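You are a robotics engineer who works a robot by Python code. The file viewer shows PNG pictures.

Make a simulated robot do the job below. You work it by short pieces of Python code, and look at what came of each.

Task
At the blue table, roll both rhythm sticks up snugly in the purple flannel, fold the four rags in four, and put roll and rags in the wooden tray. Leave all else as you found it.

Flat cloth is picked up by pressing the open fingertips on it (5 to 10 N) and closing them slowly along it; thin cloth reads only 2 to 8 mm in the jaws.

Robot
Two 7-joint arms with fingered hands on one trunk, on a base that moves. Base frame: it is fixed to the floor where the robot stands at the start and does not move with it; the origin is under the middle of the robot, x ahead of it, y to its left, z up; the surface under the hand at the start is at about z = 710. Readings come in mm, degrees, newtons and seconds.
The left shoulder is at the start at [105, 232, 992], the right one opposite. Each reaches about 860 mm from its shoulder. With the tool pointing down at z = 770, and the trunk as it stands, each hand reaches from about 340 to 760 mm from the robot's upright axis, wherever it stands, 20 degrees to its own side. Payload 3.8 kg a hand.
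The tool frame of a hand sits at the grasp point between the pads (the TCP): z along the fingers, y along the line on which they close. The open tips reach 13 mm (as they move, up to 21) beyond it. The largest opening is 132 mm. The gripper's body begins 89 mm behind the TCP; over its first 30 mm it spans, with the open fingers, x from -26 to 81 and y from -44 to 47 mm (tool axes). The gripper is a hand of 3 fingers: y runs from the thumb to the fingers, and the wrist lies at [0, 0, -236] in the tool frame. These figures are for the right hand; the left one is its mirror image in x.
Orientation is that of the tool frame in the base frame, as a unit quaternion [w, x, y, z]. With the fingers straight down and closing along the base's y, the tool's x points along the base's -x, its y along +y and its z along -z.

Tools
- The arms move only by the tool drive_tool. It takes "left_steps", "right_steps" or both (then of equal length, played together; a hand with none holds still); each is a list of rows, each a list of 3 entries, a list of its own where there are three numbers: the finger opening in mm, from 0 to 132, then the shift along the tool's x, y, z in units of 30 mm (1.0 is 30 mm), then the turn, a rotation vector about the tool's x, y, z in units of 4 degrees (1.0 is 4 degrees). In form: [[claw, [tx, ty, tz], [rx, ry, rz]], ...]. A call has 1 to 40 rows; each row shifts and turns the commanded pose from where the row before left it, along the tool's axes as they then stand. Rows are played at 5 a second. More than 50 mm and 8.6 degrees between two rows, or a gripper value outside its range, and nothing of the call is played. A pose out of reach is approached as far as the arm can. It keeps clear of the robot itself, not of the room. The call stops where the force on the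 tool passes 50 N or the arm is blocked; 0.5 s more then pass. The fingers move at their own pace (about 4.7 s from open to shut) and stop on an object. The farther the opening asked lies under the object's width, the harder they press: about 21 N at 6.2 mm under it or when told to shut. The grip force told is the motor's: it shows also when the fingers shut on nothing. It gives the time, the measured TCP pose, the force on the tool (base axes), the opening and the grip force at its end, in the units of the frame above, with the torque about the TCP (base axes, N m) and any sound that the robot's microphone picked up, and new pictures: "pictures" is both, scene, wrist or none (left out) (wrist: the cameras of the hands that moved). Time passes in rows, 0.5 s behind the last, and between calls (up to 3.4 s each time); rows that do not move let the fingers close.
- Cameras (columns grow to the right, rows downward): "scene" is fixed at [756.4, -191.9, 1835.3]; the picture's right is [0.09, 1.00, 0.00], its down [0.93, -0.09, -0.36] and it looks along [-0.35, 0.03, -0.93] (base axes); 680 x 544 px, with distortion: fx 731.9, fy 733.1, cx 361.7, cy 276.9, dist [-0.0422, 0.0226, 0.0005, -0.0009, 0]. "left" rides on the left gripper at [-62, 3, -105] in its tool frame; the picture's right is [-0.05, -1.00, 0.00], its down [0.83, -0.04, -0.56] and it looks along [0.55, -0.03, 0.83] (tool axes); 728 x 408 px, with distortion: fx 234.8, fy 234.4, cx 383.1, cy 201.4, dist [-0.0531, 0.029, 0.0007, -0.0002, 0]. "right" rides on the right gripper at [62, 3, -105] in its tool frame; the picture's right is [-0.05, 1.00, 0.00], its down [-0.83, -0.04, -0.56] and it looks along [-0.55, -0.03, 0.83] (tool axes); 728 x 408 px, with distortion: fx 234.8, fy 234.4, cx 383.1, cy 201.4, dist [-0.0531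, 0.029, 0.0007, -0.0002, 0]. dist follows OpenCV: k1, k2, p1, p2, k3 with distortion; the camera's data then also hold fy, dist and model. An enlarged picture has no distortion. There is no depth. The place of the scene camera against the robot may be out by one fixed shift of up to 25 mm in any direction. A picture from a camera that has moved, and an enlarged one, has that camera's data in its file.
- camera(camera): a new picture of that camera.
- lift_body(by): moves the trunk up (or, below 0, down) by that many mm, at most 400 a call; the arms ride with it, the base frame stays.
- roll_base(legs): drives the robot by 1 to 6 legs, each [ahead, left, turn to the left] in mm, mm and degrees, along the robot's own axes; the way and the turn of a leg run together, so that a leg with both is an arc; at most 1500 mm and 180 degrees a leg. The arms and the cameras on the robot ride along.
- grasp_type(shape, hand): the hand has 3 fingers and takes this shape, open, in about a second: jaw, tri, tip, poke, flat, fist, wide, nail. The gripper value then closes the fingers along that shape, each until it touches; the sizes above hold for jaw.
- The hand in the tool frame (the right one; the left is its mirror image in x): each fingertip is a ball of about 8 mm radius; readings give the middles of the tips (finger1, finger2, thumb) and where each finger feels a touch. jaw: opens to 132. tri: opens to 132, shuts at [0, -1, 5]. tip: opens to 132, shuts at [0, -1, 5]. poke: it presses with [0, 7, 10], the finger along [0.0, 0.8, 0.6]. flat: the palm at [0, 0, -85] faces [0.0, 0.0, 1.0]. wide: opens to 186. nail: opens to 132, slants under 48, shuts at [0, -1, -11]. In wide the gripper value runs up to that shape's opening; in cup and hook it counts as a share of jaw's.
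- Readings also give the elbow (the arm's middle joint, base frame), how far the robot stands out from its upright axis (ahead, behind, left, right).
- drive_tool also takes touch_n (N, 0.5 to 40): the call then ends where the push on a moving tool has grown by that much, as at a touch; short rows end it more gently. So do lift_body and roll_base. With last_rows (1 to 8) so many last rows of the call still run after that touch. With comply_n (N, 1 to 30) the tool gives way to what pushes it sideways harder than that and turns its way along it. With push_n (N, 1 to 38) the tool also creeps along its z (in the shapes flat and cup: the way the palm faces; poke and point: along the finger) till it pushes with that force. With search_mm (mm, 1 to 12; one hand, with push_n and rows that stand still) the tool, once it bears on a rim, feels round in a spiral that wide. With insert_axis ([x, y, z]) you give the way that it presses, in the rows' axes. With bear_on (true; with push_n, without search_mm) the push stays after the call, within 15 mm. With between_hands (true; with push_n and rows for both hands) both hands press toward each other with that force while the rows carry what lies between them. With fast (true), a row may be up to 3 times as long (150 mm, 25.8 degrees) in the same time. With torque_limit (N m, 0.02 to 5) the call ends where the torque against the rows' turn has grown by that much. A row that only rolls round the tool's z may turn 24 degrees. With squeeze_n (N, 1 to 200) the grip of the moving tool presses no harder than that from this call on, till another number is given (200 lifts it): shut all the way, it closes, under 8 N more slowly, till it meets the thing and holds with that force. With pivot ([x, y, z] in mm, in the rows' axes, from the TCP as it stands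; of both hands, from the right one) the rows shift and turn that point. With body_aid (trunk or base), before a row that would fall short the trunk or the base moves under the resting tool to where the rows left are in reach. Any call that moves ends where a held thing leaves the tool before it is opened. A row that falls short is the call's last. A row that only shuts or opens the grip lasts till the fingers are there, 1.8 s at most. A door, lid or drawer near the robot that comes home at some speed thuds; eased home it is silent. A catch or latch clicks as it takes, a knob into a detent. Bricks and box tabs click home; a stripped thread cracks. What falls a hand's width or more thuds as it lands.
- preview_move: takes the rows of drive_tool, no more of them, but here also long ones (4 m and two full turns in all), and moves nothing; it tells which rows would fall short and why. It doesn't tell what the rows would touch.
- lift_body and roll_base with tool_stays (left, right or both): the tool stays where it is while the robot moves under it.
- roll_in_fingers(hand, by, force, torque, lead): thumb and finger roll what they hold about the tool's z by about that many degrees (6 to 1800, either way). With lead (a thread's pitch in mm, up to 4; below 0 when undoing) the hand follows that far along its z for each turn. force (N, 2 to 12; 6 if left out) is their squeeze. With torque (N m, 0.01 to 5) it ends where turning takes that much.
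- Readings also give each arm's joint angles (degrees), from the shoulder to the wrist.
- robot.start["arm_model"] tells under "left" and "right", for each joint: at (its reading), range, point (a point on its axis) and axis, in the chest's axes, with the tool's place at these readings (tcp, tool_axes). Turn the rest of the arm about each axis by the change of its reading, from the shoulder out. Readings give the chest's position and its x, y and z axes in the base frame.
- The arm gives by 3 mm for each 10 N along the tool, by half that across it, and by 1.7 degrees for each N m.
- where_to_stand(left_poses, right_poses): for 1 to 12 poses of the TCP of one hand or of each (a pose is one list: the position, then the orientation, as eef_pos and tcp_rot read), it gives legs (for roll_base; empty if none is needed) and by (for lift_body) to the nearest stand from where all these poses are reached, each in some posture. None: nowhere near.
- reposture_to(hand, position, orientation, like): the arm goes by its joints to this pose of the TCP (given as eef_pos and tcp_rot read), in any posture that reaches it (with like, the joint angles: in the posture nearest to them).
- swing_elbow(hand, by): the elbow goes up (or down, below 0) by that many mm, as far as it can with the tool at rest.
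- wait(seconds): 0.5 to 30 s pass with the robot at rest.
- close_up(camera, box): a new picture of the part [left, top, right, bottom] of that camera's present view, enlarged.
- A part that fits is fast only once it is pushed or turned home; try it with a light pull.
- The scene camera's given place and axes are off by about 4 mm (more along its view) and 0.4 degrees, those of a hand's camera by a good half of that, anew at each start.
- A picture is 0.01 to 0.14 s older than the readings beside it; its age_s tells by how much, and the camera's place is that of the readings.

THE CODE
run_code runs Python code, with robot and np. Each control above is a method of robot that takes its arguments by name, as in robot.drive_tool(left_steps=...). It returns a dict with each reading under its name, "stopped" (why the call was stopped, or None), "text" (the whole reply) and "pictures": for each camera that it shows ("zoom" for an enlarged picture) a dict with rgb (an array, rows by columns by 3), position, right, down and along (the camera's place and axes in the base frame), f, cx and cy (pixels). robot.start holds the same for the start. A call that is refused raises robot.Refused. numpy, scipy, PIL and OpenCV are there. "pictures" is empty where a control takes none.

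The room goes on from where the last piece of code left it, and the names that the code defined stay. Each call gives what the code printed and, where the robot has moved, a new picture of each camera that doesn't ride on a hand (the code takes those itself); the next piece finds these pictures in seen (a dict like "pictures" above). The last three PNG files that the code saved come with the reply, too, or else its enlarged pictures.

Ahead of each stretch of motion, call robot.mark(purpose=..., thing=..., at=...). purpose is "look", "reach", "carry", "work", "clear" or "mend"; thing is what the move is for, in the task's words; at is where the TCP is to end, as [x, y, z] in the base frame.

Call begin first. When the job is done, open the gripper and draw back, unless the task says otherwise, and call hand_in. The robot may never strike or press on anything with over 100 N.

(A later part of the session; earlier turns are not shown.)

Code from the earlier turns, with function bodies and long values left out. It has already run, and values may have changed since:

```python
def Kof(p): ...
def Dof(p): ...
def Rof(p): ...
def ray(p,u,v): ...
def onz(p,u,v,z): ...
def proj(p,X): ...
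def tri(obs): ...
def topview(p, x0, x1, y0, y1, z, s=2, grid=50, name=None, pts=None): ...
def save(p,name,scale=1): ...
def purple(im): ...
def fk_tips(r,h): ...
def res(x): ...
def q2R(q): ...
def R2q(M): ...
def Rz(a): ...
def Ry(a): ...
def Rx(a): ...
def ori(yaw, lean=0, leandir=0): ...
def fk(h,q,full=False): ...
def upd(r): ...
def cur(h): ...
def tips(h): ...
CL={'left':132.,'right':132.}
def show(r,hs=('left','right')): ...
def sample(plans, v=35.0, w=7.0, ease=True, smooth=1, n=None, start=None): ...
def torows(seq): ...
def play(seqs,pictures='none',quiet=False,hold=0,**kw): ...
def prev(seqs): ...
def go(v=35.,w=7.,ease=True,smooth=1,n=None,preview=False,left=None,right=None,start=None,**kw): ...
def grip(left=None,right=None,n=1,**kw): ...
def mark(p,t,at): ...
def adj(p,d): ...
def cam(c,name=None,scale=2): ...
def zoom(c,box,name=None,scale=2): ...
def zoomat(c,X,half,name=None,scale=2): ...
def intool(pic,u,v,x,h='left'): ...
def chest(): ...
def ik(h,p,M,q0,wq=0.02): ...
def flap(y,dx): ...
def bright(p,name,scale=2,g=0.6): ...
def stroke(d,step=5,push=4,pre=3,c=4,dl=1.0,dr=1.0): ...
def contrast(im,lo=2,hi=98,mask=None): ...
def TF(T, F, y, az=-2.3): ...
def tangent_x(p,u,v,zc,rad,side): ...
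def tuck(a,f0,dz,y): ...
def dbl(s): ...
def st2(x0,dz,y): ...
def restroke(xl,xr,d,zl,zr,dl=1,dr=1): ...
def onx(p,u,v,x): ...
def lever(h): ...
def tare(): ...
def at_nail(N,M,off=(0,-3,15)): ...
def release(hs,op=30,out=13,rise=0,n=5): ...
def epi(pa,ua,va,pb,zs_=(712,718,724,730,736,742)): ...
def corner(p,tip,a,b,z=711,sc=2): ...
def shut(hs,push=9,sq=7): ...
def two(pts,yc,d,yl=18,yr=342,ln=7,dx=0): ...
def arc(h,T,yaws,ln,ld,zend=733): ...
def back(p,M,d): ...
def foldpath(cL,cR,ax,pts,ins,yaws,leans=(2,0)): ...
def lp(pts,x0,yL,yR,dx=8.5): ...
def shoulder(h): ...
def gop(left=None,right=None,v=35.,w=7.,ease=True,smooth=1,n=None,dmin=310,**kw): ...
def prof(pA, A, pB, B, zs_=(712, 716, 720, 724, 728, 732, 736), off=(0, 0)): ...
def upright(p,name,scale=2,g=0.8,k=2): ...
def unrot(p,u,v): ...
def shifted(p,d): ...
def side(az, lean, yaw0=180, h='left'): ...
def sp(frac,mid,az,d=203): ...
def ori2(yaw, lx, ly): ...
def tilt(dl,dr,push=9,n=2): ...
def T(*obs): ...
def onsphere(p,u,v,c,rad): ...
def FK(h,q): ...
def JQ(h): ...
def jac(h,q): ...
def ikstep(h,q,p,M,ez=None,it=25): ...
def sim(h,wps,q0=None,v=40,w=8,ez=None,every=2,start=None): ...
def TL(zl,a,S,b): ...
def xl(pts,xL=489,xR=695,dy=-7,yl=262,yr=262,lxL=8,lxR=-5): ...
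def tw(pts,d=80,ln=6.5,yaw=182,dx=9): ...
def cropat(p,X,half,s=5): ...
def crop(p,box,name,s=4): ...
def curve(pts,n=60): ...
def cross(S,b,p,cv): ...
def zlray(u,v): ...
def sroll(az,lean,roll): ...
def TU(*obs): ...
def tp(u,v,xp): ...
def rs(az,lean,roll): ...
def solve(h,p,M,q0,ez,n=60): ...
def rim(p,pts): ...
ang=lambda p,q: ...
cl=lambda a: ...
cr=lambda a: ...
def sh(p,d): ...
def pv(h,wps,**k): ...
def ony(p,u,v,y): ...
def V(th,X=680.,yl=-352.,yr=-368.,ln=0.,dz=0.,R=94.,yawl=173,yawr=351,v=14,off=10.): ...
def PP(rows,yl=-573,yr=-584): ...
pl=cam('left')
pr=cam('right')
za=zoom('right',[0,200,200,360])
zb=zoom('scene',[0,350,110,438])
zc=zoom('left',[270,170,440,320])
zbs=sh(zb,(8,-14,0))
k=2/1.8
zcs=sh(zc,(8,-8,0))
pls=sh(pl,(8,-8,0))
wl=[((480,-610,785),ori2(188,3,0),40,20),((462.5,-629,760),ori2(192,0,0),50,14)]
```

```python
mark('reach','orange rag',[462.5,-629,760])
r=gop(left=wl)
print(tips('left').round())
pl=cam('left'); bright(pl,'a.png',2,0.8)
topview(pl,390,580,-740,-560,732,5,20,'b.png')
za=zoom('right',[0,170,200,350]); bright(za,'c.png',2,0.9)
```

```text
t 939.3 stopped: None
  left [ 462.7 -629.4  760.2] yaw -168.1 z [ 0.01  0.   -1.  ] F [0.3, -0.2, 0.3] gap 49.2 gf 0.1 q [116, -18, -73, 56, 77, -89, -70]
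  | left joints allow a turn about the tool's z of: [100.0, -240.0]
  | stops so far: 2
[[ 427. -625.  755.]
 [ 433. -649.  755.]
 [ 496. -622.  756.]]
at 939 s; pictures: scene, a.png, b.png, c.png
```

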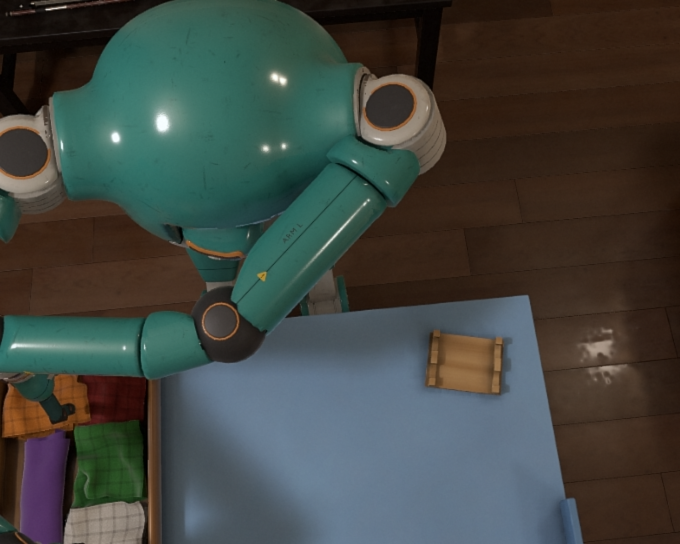

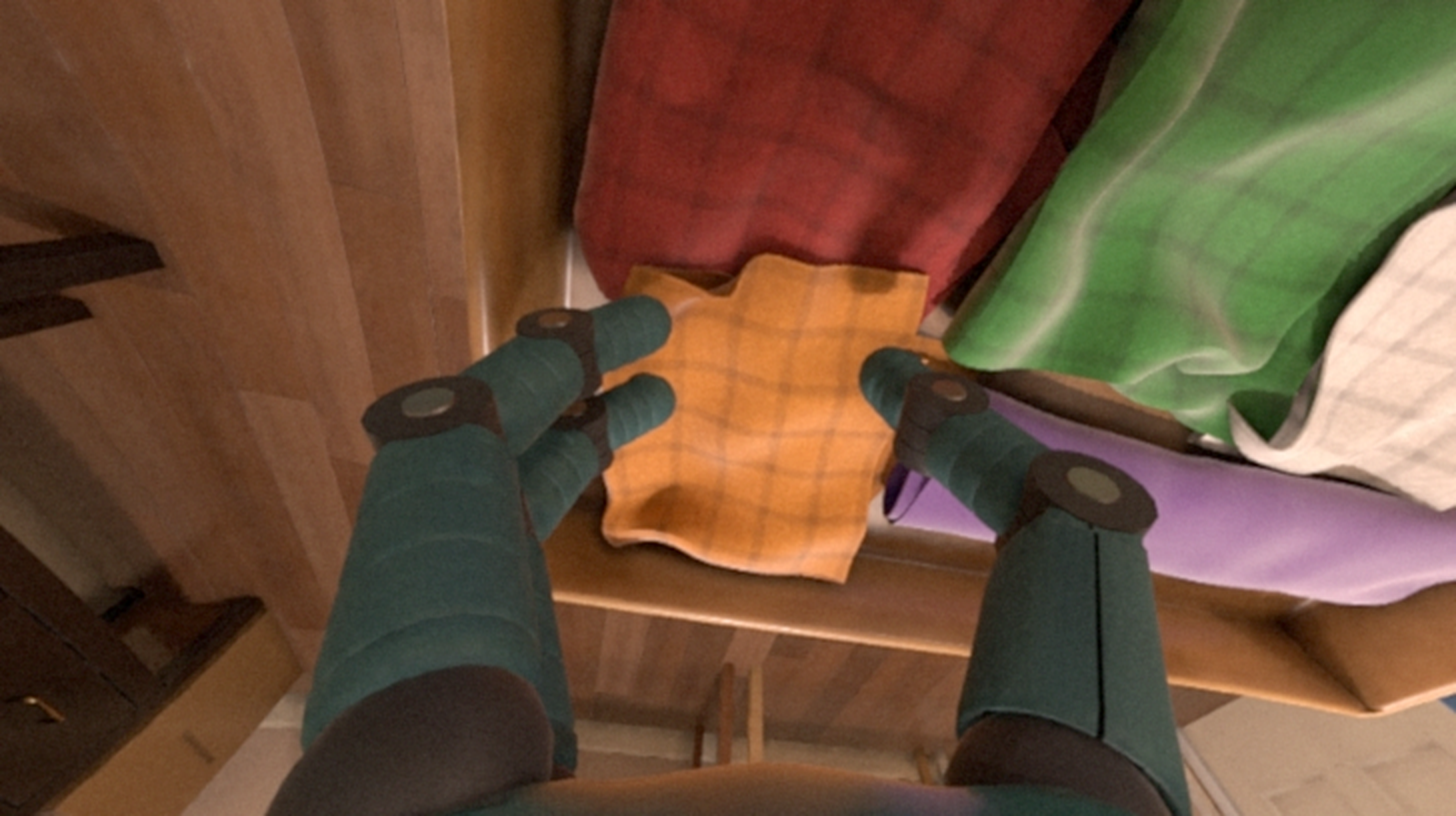

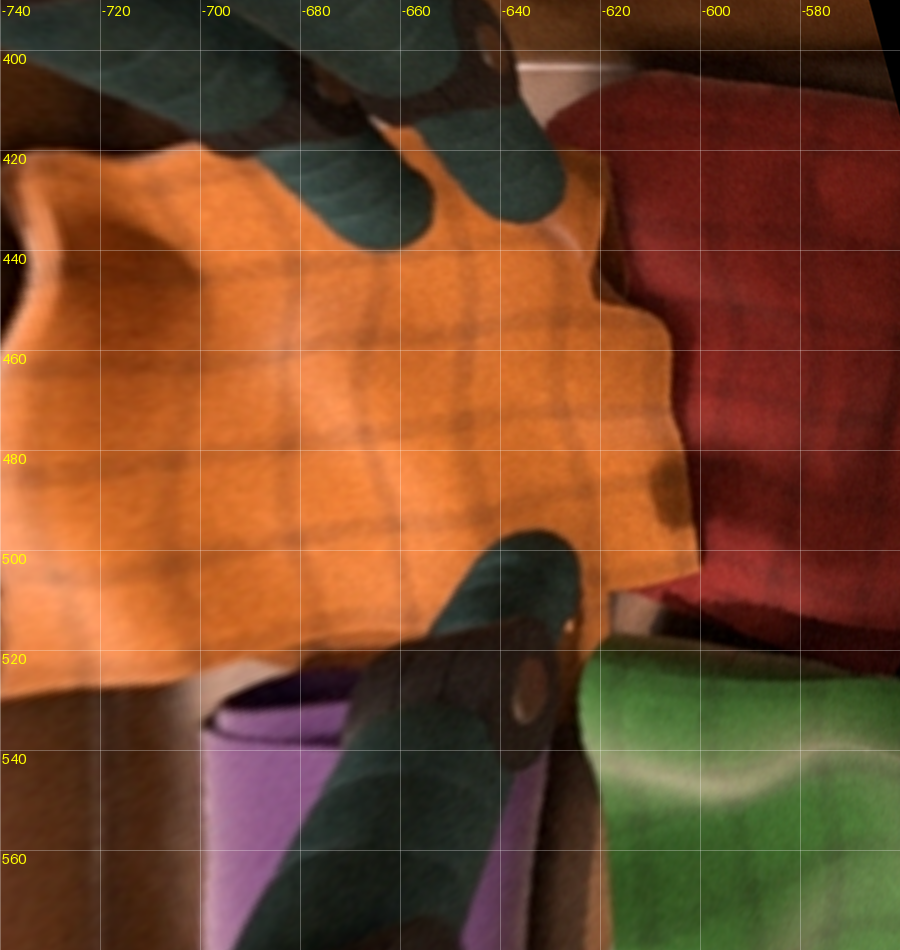

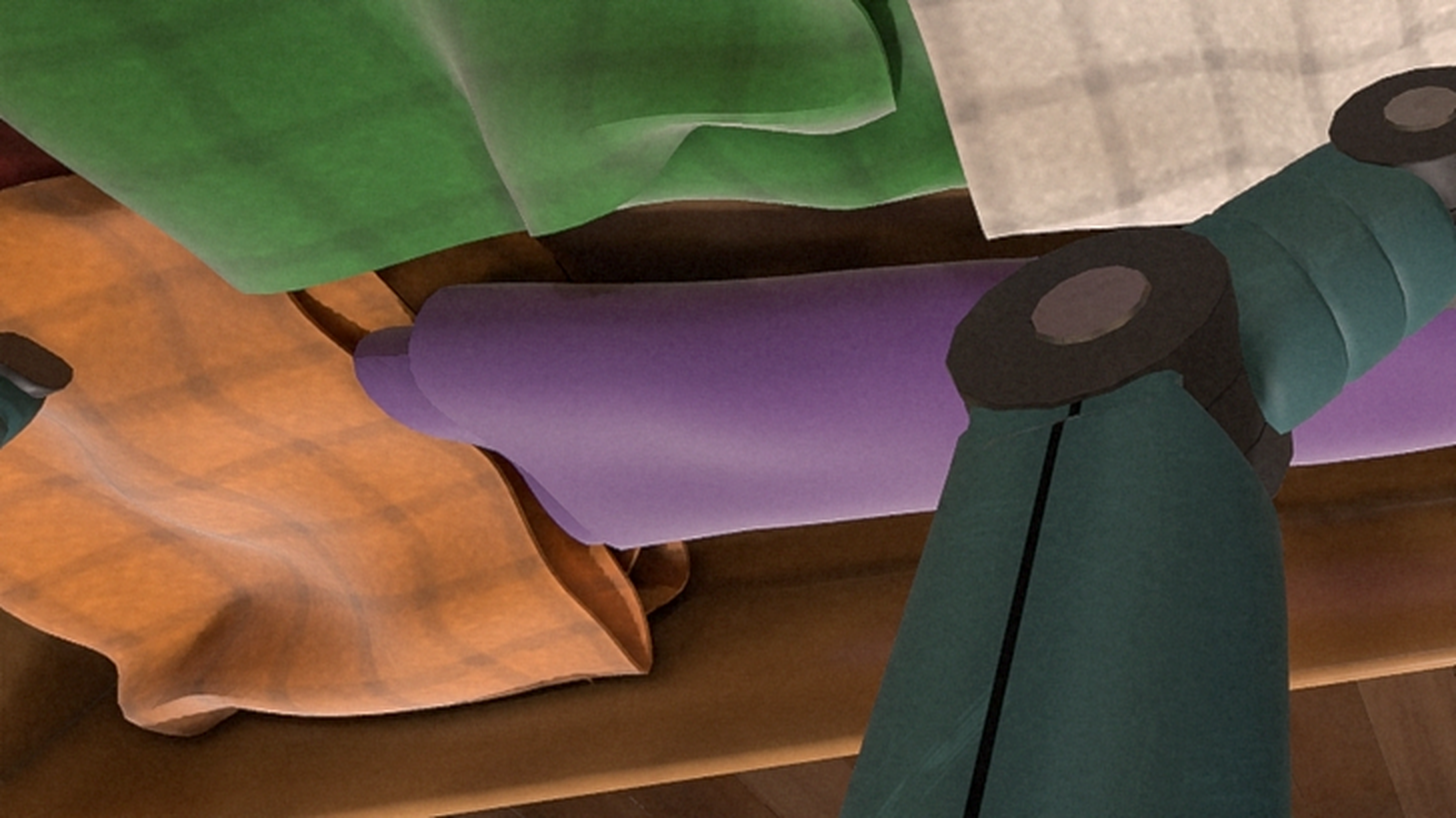

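```python
tare()
mark('work','orange rag',[463,-628,734])
r=gop(left=[((463,-628,738),ori2(192,0,0),46,14)])
r=upd(robot.drive_tool(left_steps=[[46,[0,0,0],[0,0,0]]]*6,push_n=5)); show(r,['left']); print(lever('left')); print(tips('left').round(1))
pl=zoom('left',[270,90,520,300]); bright(pl,'a.png',2,0.8)
za=zoom('right',[0,170,200,350]); bright(za,'c.png',2,0.9)
```

```text
t 940.3 stopped: None
  left [ 462.9 -628.3  737.9] yaw -168.2 z [-0.01 -0.01 -1.  ] F [0.5, -0.4, 0.5] gap 46.0 gf 0.1 q [114, -18, -74, 56, 76, -87, -71]
  | left joints allow a turn about the tool's z of: [100.0, -250.0]
  | stops so far: 2
t 941.8 stopped: None
  left [ 462.4 -628.3  732.9] yaw -168.2 z [-0.01 -0.01 -1.  ] F [0.4, -0.3, 5.9] gap 46.8 gf 0.0 q [113, -18, -75, 56, 76, -87, -71]
  | left_mean force: [0.31, -0.38, 2.21]
  | right_mean force: [0.04, -0.43, 0.32]
  | left joints allow a turn about the tool's z of: [100.0, -250.0]
  | stops so far: 2
Fz 5.9 lever y 14 x -8
[[ 429.8 -623.   727.7]
 [ 434.9 -646.4  728.1]
 [ 493.6 -621.5  728.4]]
at 942 s; pictures: scene, a.png, c.png
```

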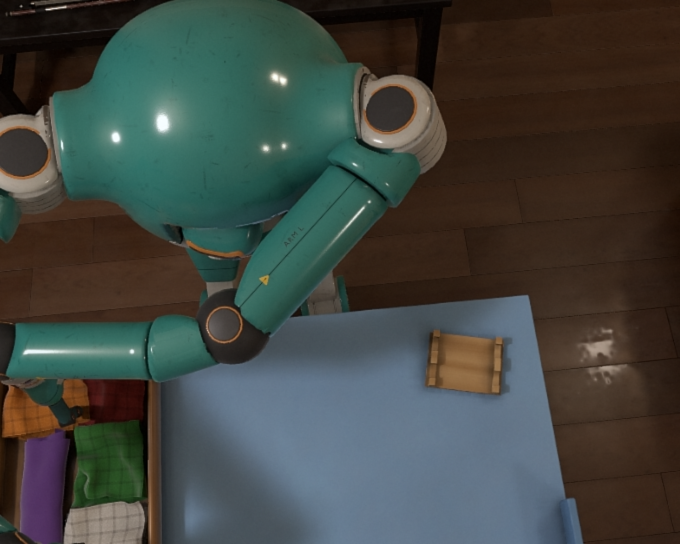

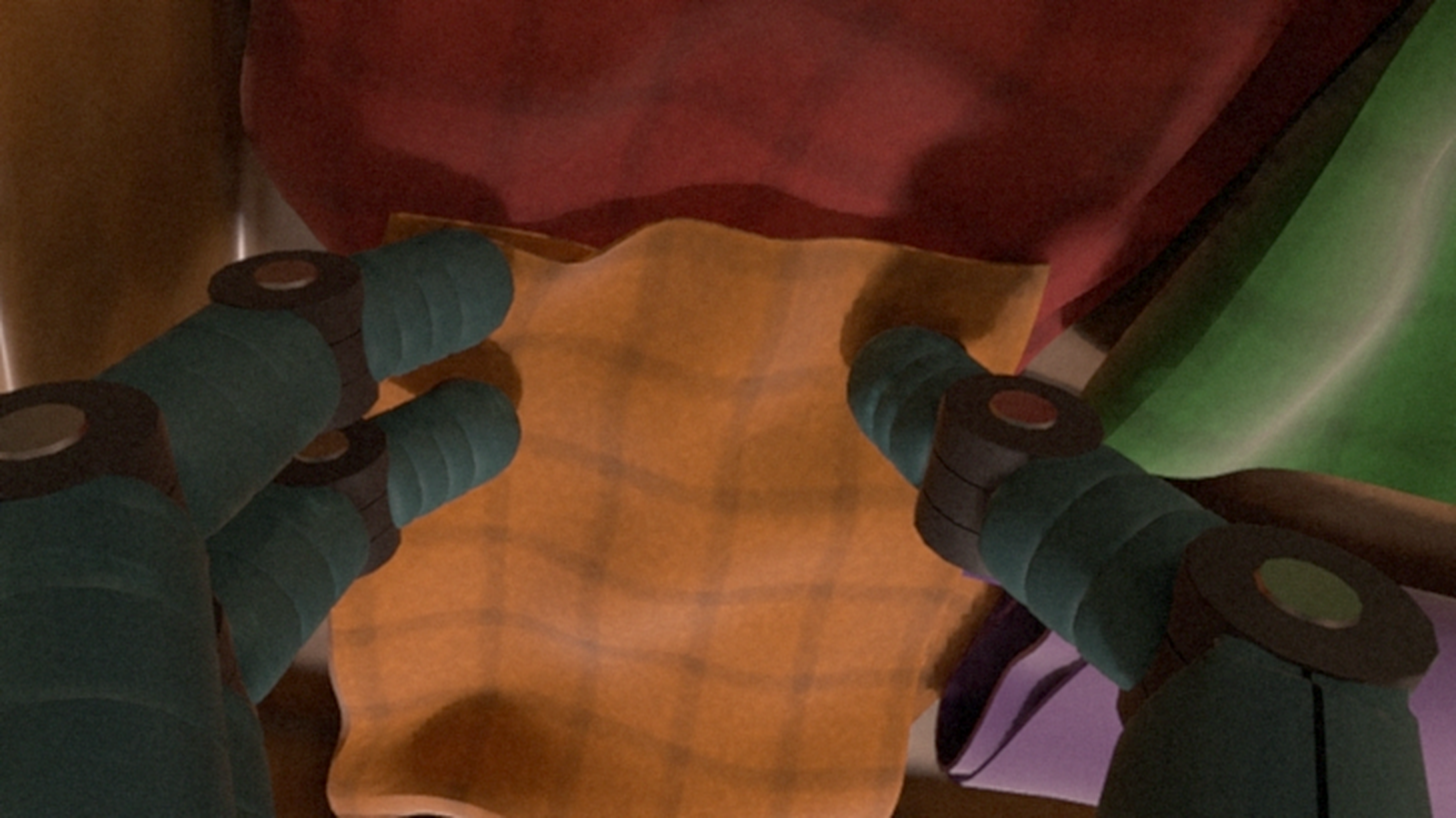

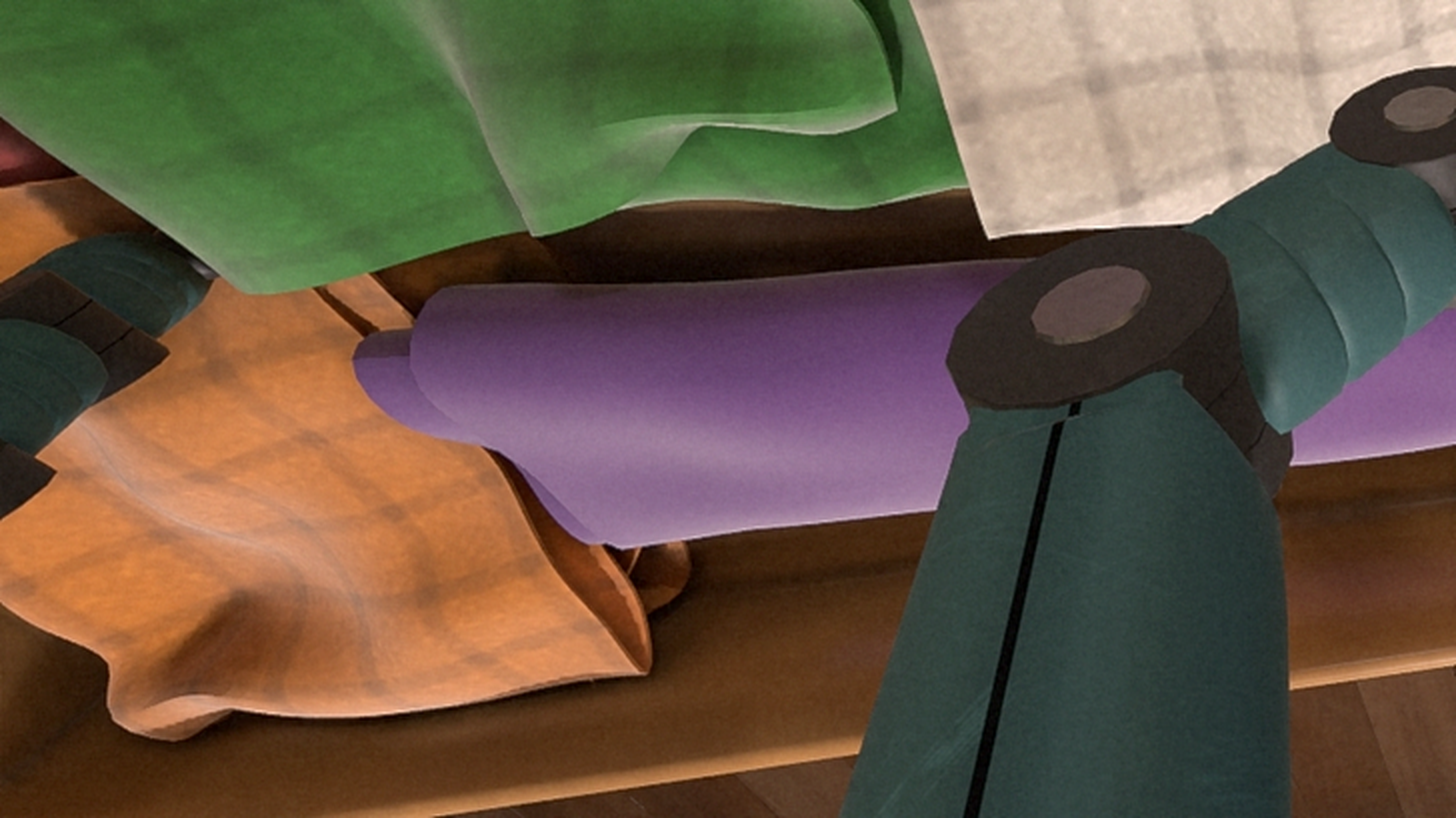

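```python
rows=[]; o=46
for i in range(6):
    d=0
    if i%2==0: o+=3.2; d=-1.6
    rows.append([o,[0,d/30,0],[0,0,2.7/4]])
rows.append([o,[0,0,0],[0,0,0]])
r=upd(robot.drive_tool(left_steps=rows,push_n=5,pivot=[0,31,0])); CL['left']=o
show(r,['left']); print(lever('left')); print(tips('left').round(1))
pl=zoom('left',[270,90,520,300]); bright(pl,'a.png',2,0.8)
za=zoom('right',[0,170,200,350]); bright(za,'c.png',2,0.9)
zb=zoom('scene',[0,370,130,474]); bright(zb,'b.png',1.6,0.55)
```

```text
t 943.7 stopped: None
  left [ 466.7 -635.8  732.2] yaw 175.8 z [-0.01  0.   -1.  ] F [-0.4, -0.3, 3.6] gap 44.6 gf 3.6 q [114, -21, -75, 50, 76, -86, -90]
  | left joints allow a turn about the tool's z of: [80.0, -260.0]
  | stops so far: 2
Fz 3.6 lever y 17 x 1
[[ 437.2 -620.8  728.4]
 [ 436.2 -645.7  728.3]
 [ 493.7 -637.7  730.4]]
at 944 s; pictures: scene, a.png, c.png, b.png
```

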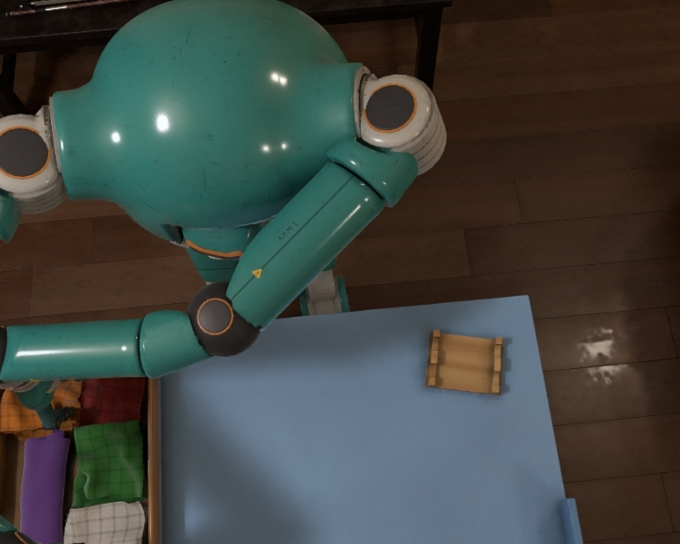

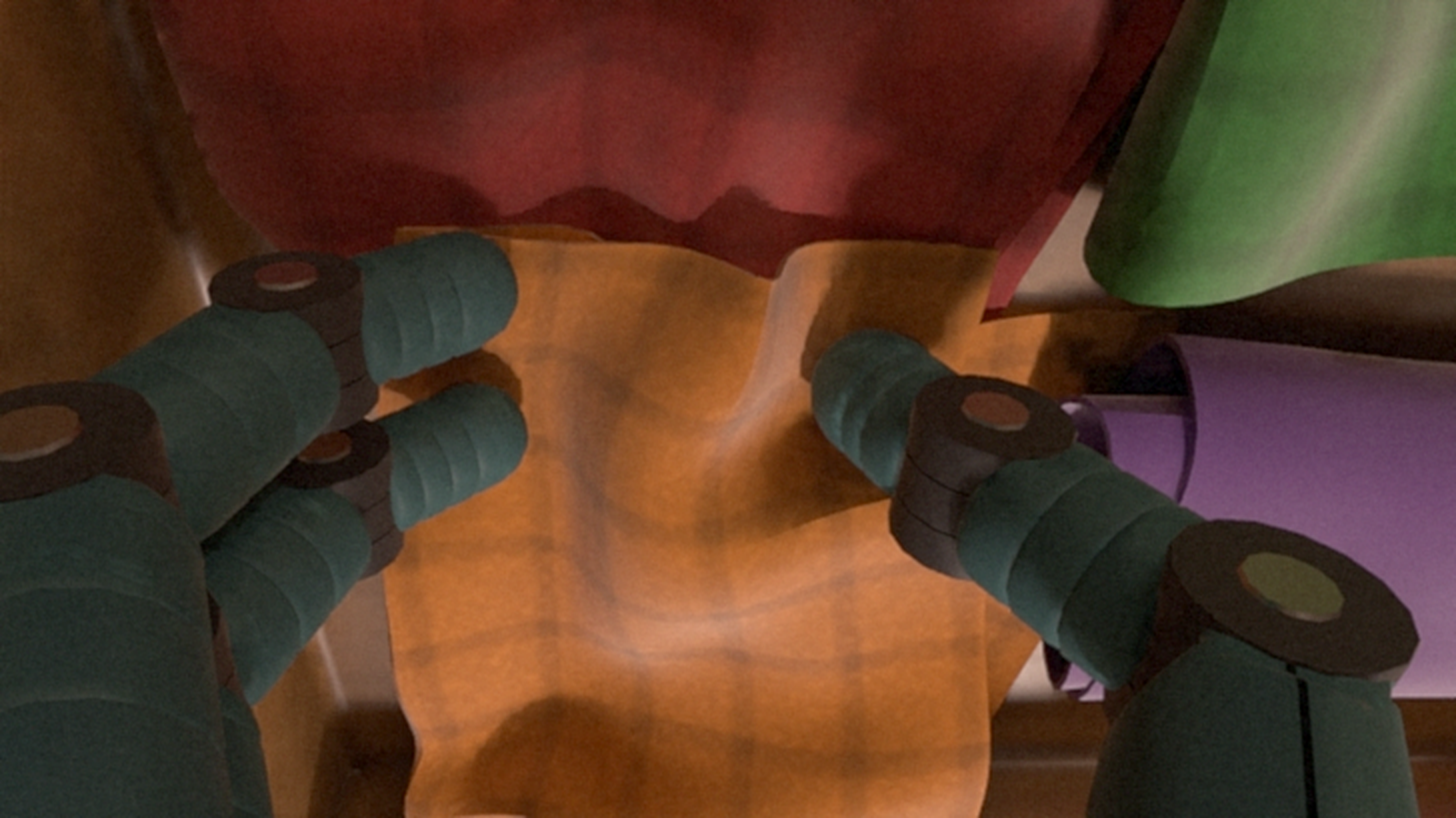

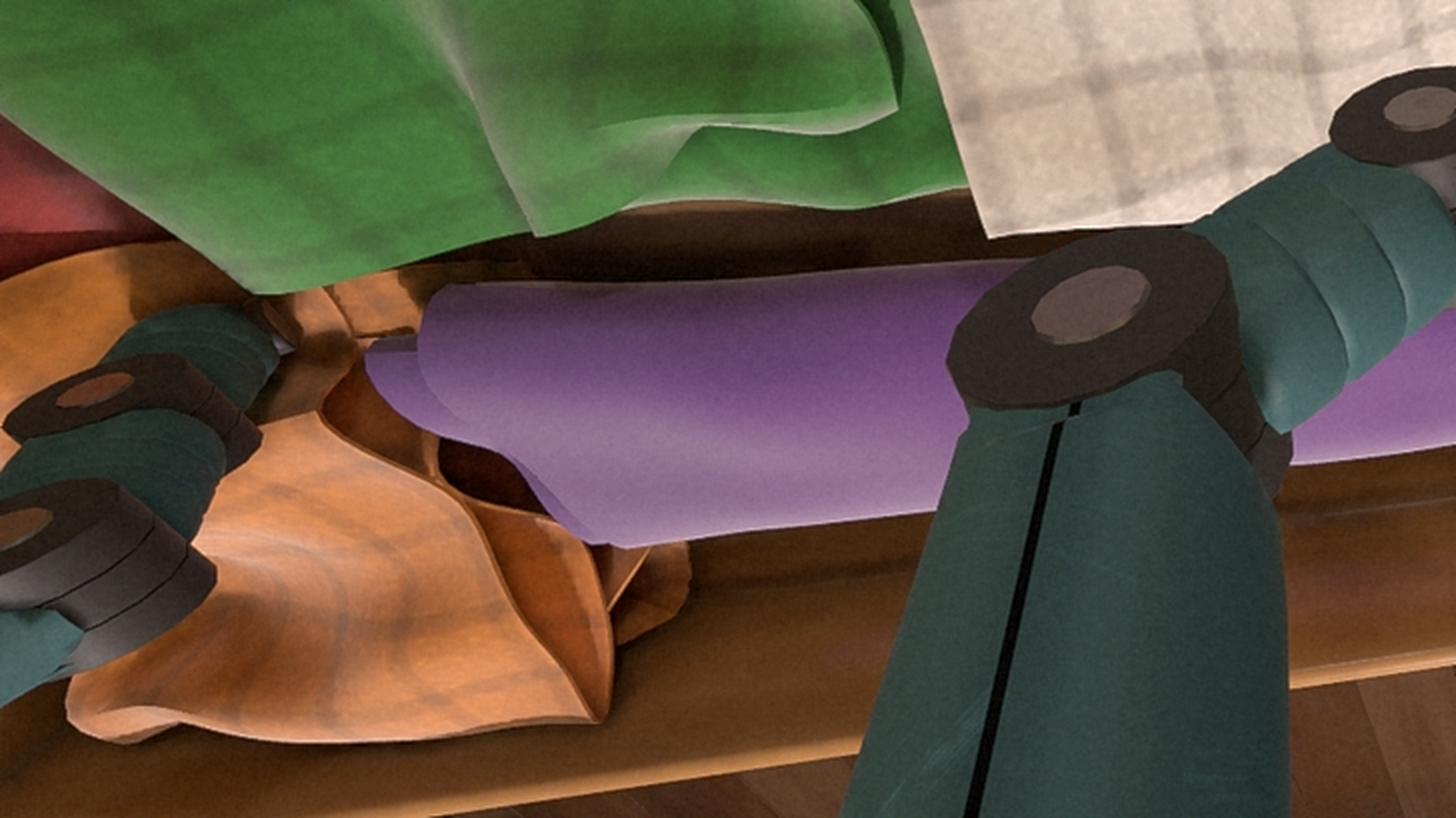

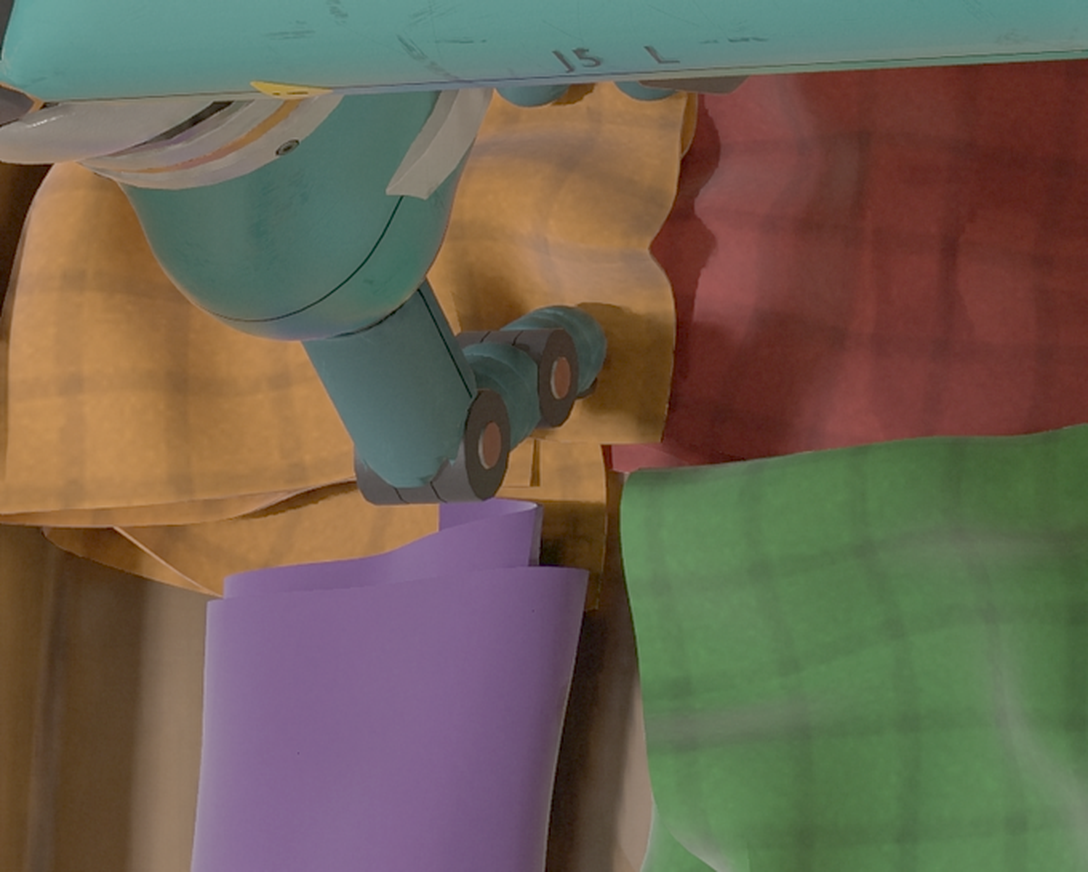

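```python
rows=[[60,[0,-1.0/30,0],[0,0,0]],[64,[0,-1.0/30,0],[0,0,0]],[64,[0,0,0],[0,0,0]],[64,[0,0,0],[0,0,0]]]
r=upd(robot.drive_tool(left_steps=rows,push_n=4)); CL['left']=64.
show(r,['left']); print(lever('left')); print(tips('left').round(1))
pl=zoom('left',[270,90,520,300]); bright(pl,'a.png',2,0.8)
za=zoom('right',[0,170,200,350]); bright(za,'c.png',2,0.9)
zb=zoom('scene',[0,370,130,474]); bright(zb,'b.png',1.6,0.55)
```

```text
t 945.3 stopped: None
  left [ 469.6 -635.8  732.5] yaw 175.8 z [-0.01  0.   -1.  ] F [-0.5, -0.3, 4.4] gap 63.8 gf 11.3 q [114, -21, -75, 50, 76, -86, -91]
  | left_mean force: [1.15, -0.33, 4.71]
  | right_mean force: [0.06, -0.45, 0.32]
  | left joints allow a turn about the tool's z of: [80.0, -260.0]
  | stops so far: 2
Fz 4.4 lever y 19 x -10
[[ 430.9 -620.3  728.5]
 [ 428.8 -644.6  727.3]
 [ 510.1 -639.5  728. ]]
at 946 s; pictures: scene, a.png, c.png, b.png
```

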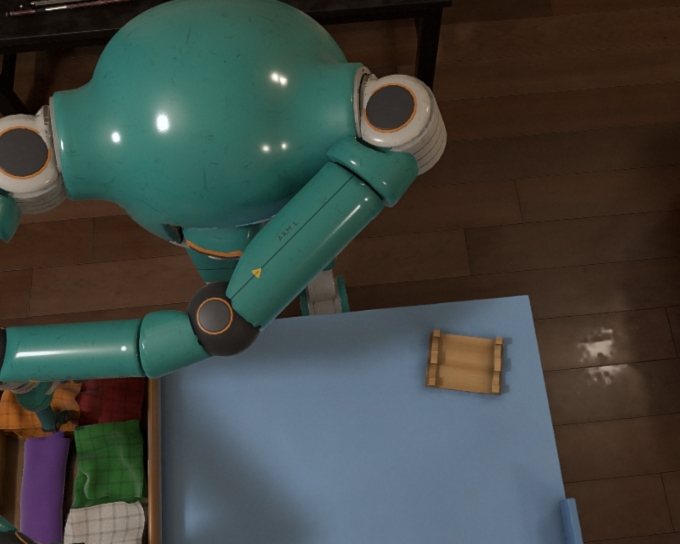

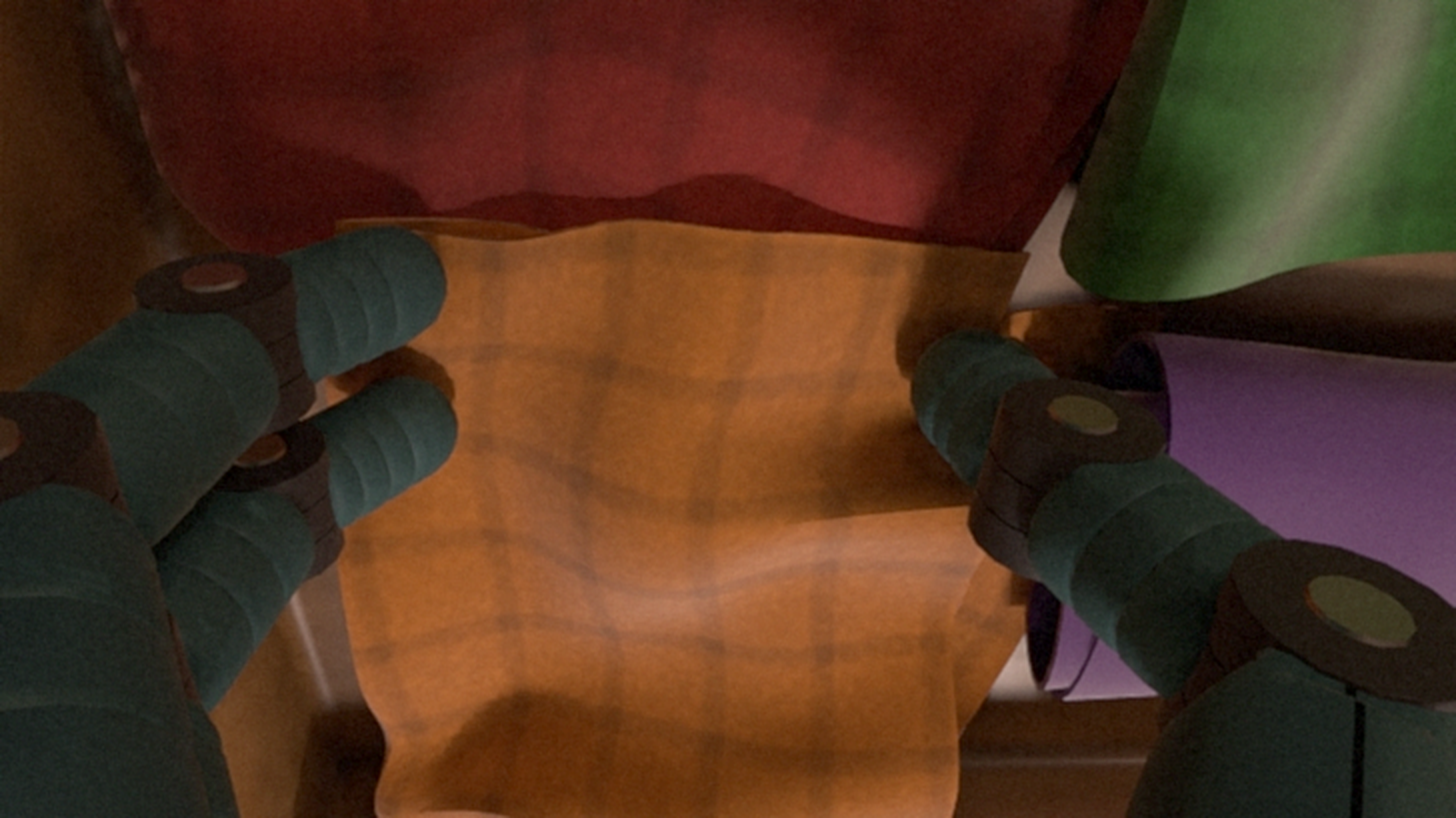

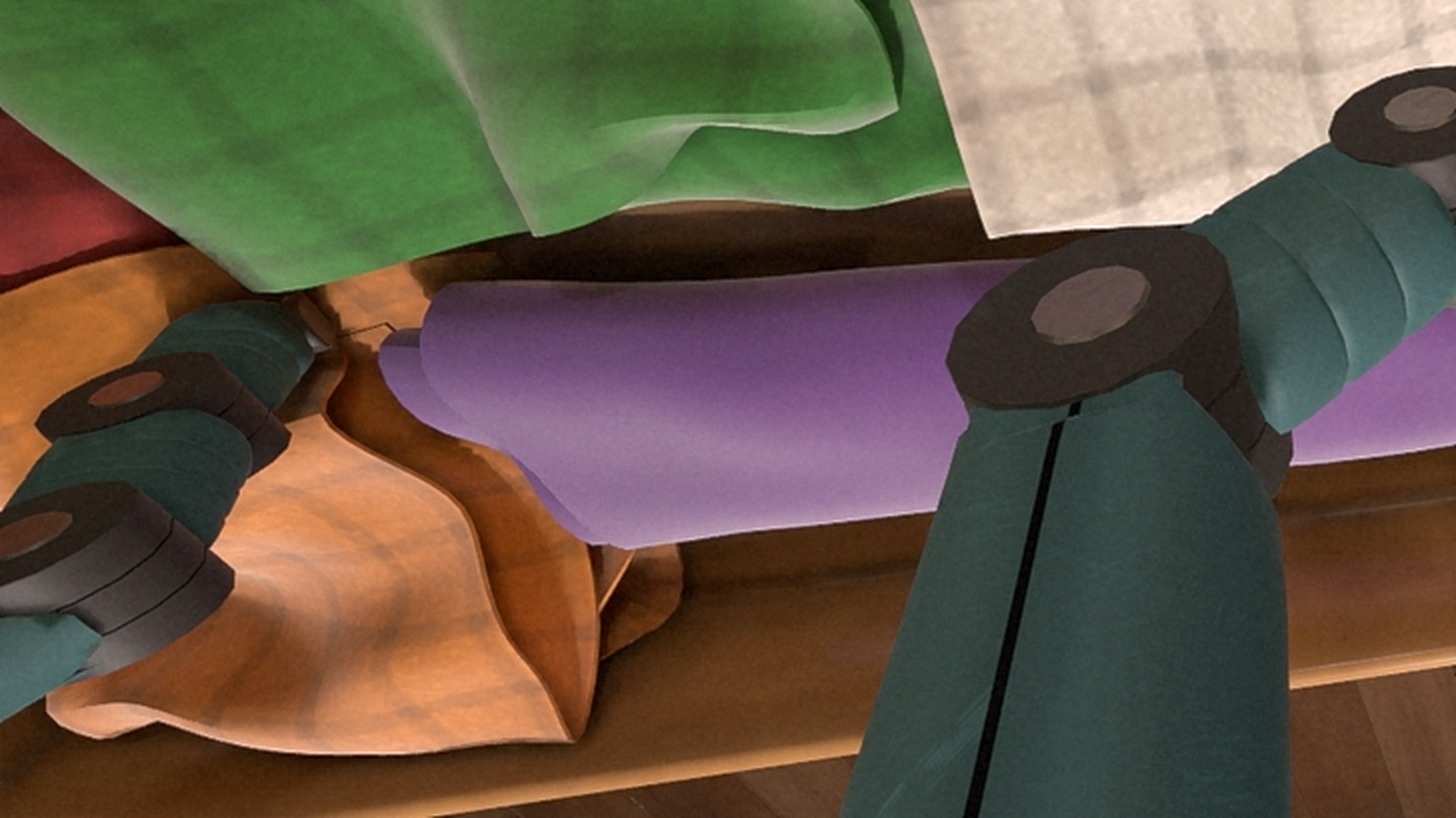

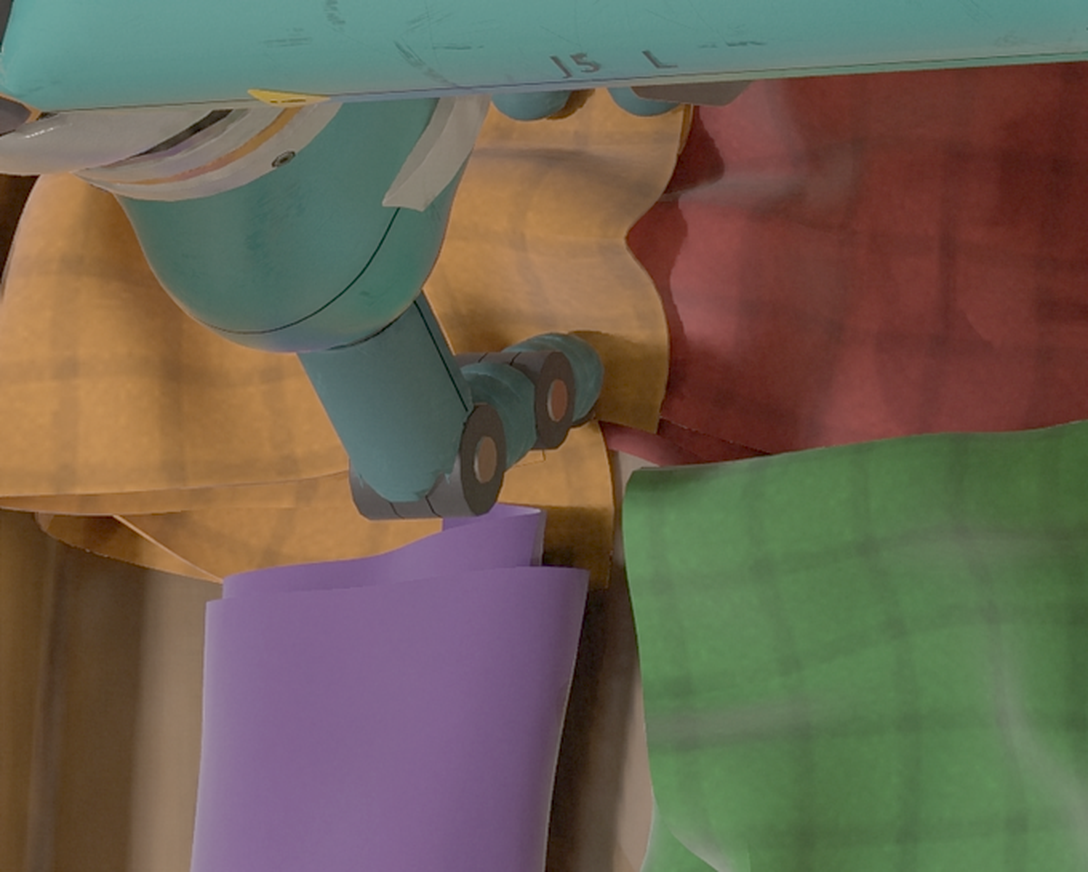

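```python
mark('clear','orange rag',[500,-560,815])
rows=[[64,[0,0,-z/30],[0,0,0]] for z in (6,10,14)]
r=upd(robot.drive_tool(left_steps=rows)); show(r,['left'])
r=gop(left=[((480,-610,795),ori2(178,0,0),64,20),((500,-555,815),ori2(180,0,0),64,25)])
pl=cam('left'); bright(pl,'a.png',2,0.8)
za=zoom('right',[0,170,200,350]); bright(za,'c.png',2,0.9)
zb=zoom('scene',[0,350,130,454]); bright(zb,'b.png',1.6,0.55)
```

```text
t 947.5 stopped: None
  left [ 470.4 -636.2  761. ] yaw 175.8 z [-0.  0. -1.] F [0.2, -0.5, 0.2] gap 62.9 gf 0.0 q [117, -19, -72, 52, 77, -89, -89]
  | left joints allow a turn about the tool's z of: [80.0, -260.0]
  | stops so far: 2
t 949.4 stopped: None
  left [ 499.7 -554.8  814.9] yaw -179.9 z [ 0. -0. -1.] F [0.2, -0.5, 0.1] gap 63.4 gf 0.0 q [115, -1, -68, 79, 80, -96, -78]
  | left joints allow a turn about the tool's z of: [90.0, -250.0]
  | stops so far: 2
at 949 s; pictures: scene, a.png, c.png, b.png
```

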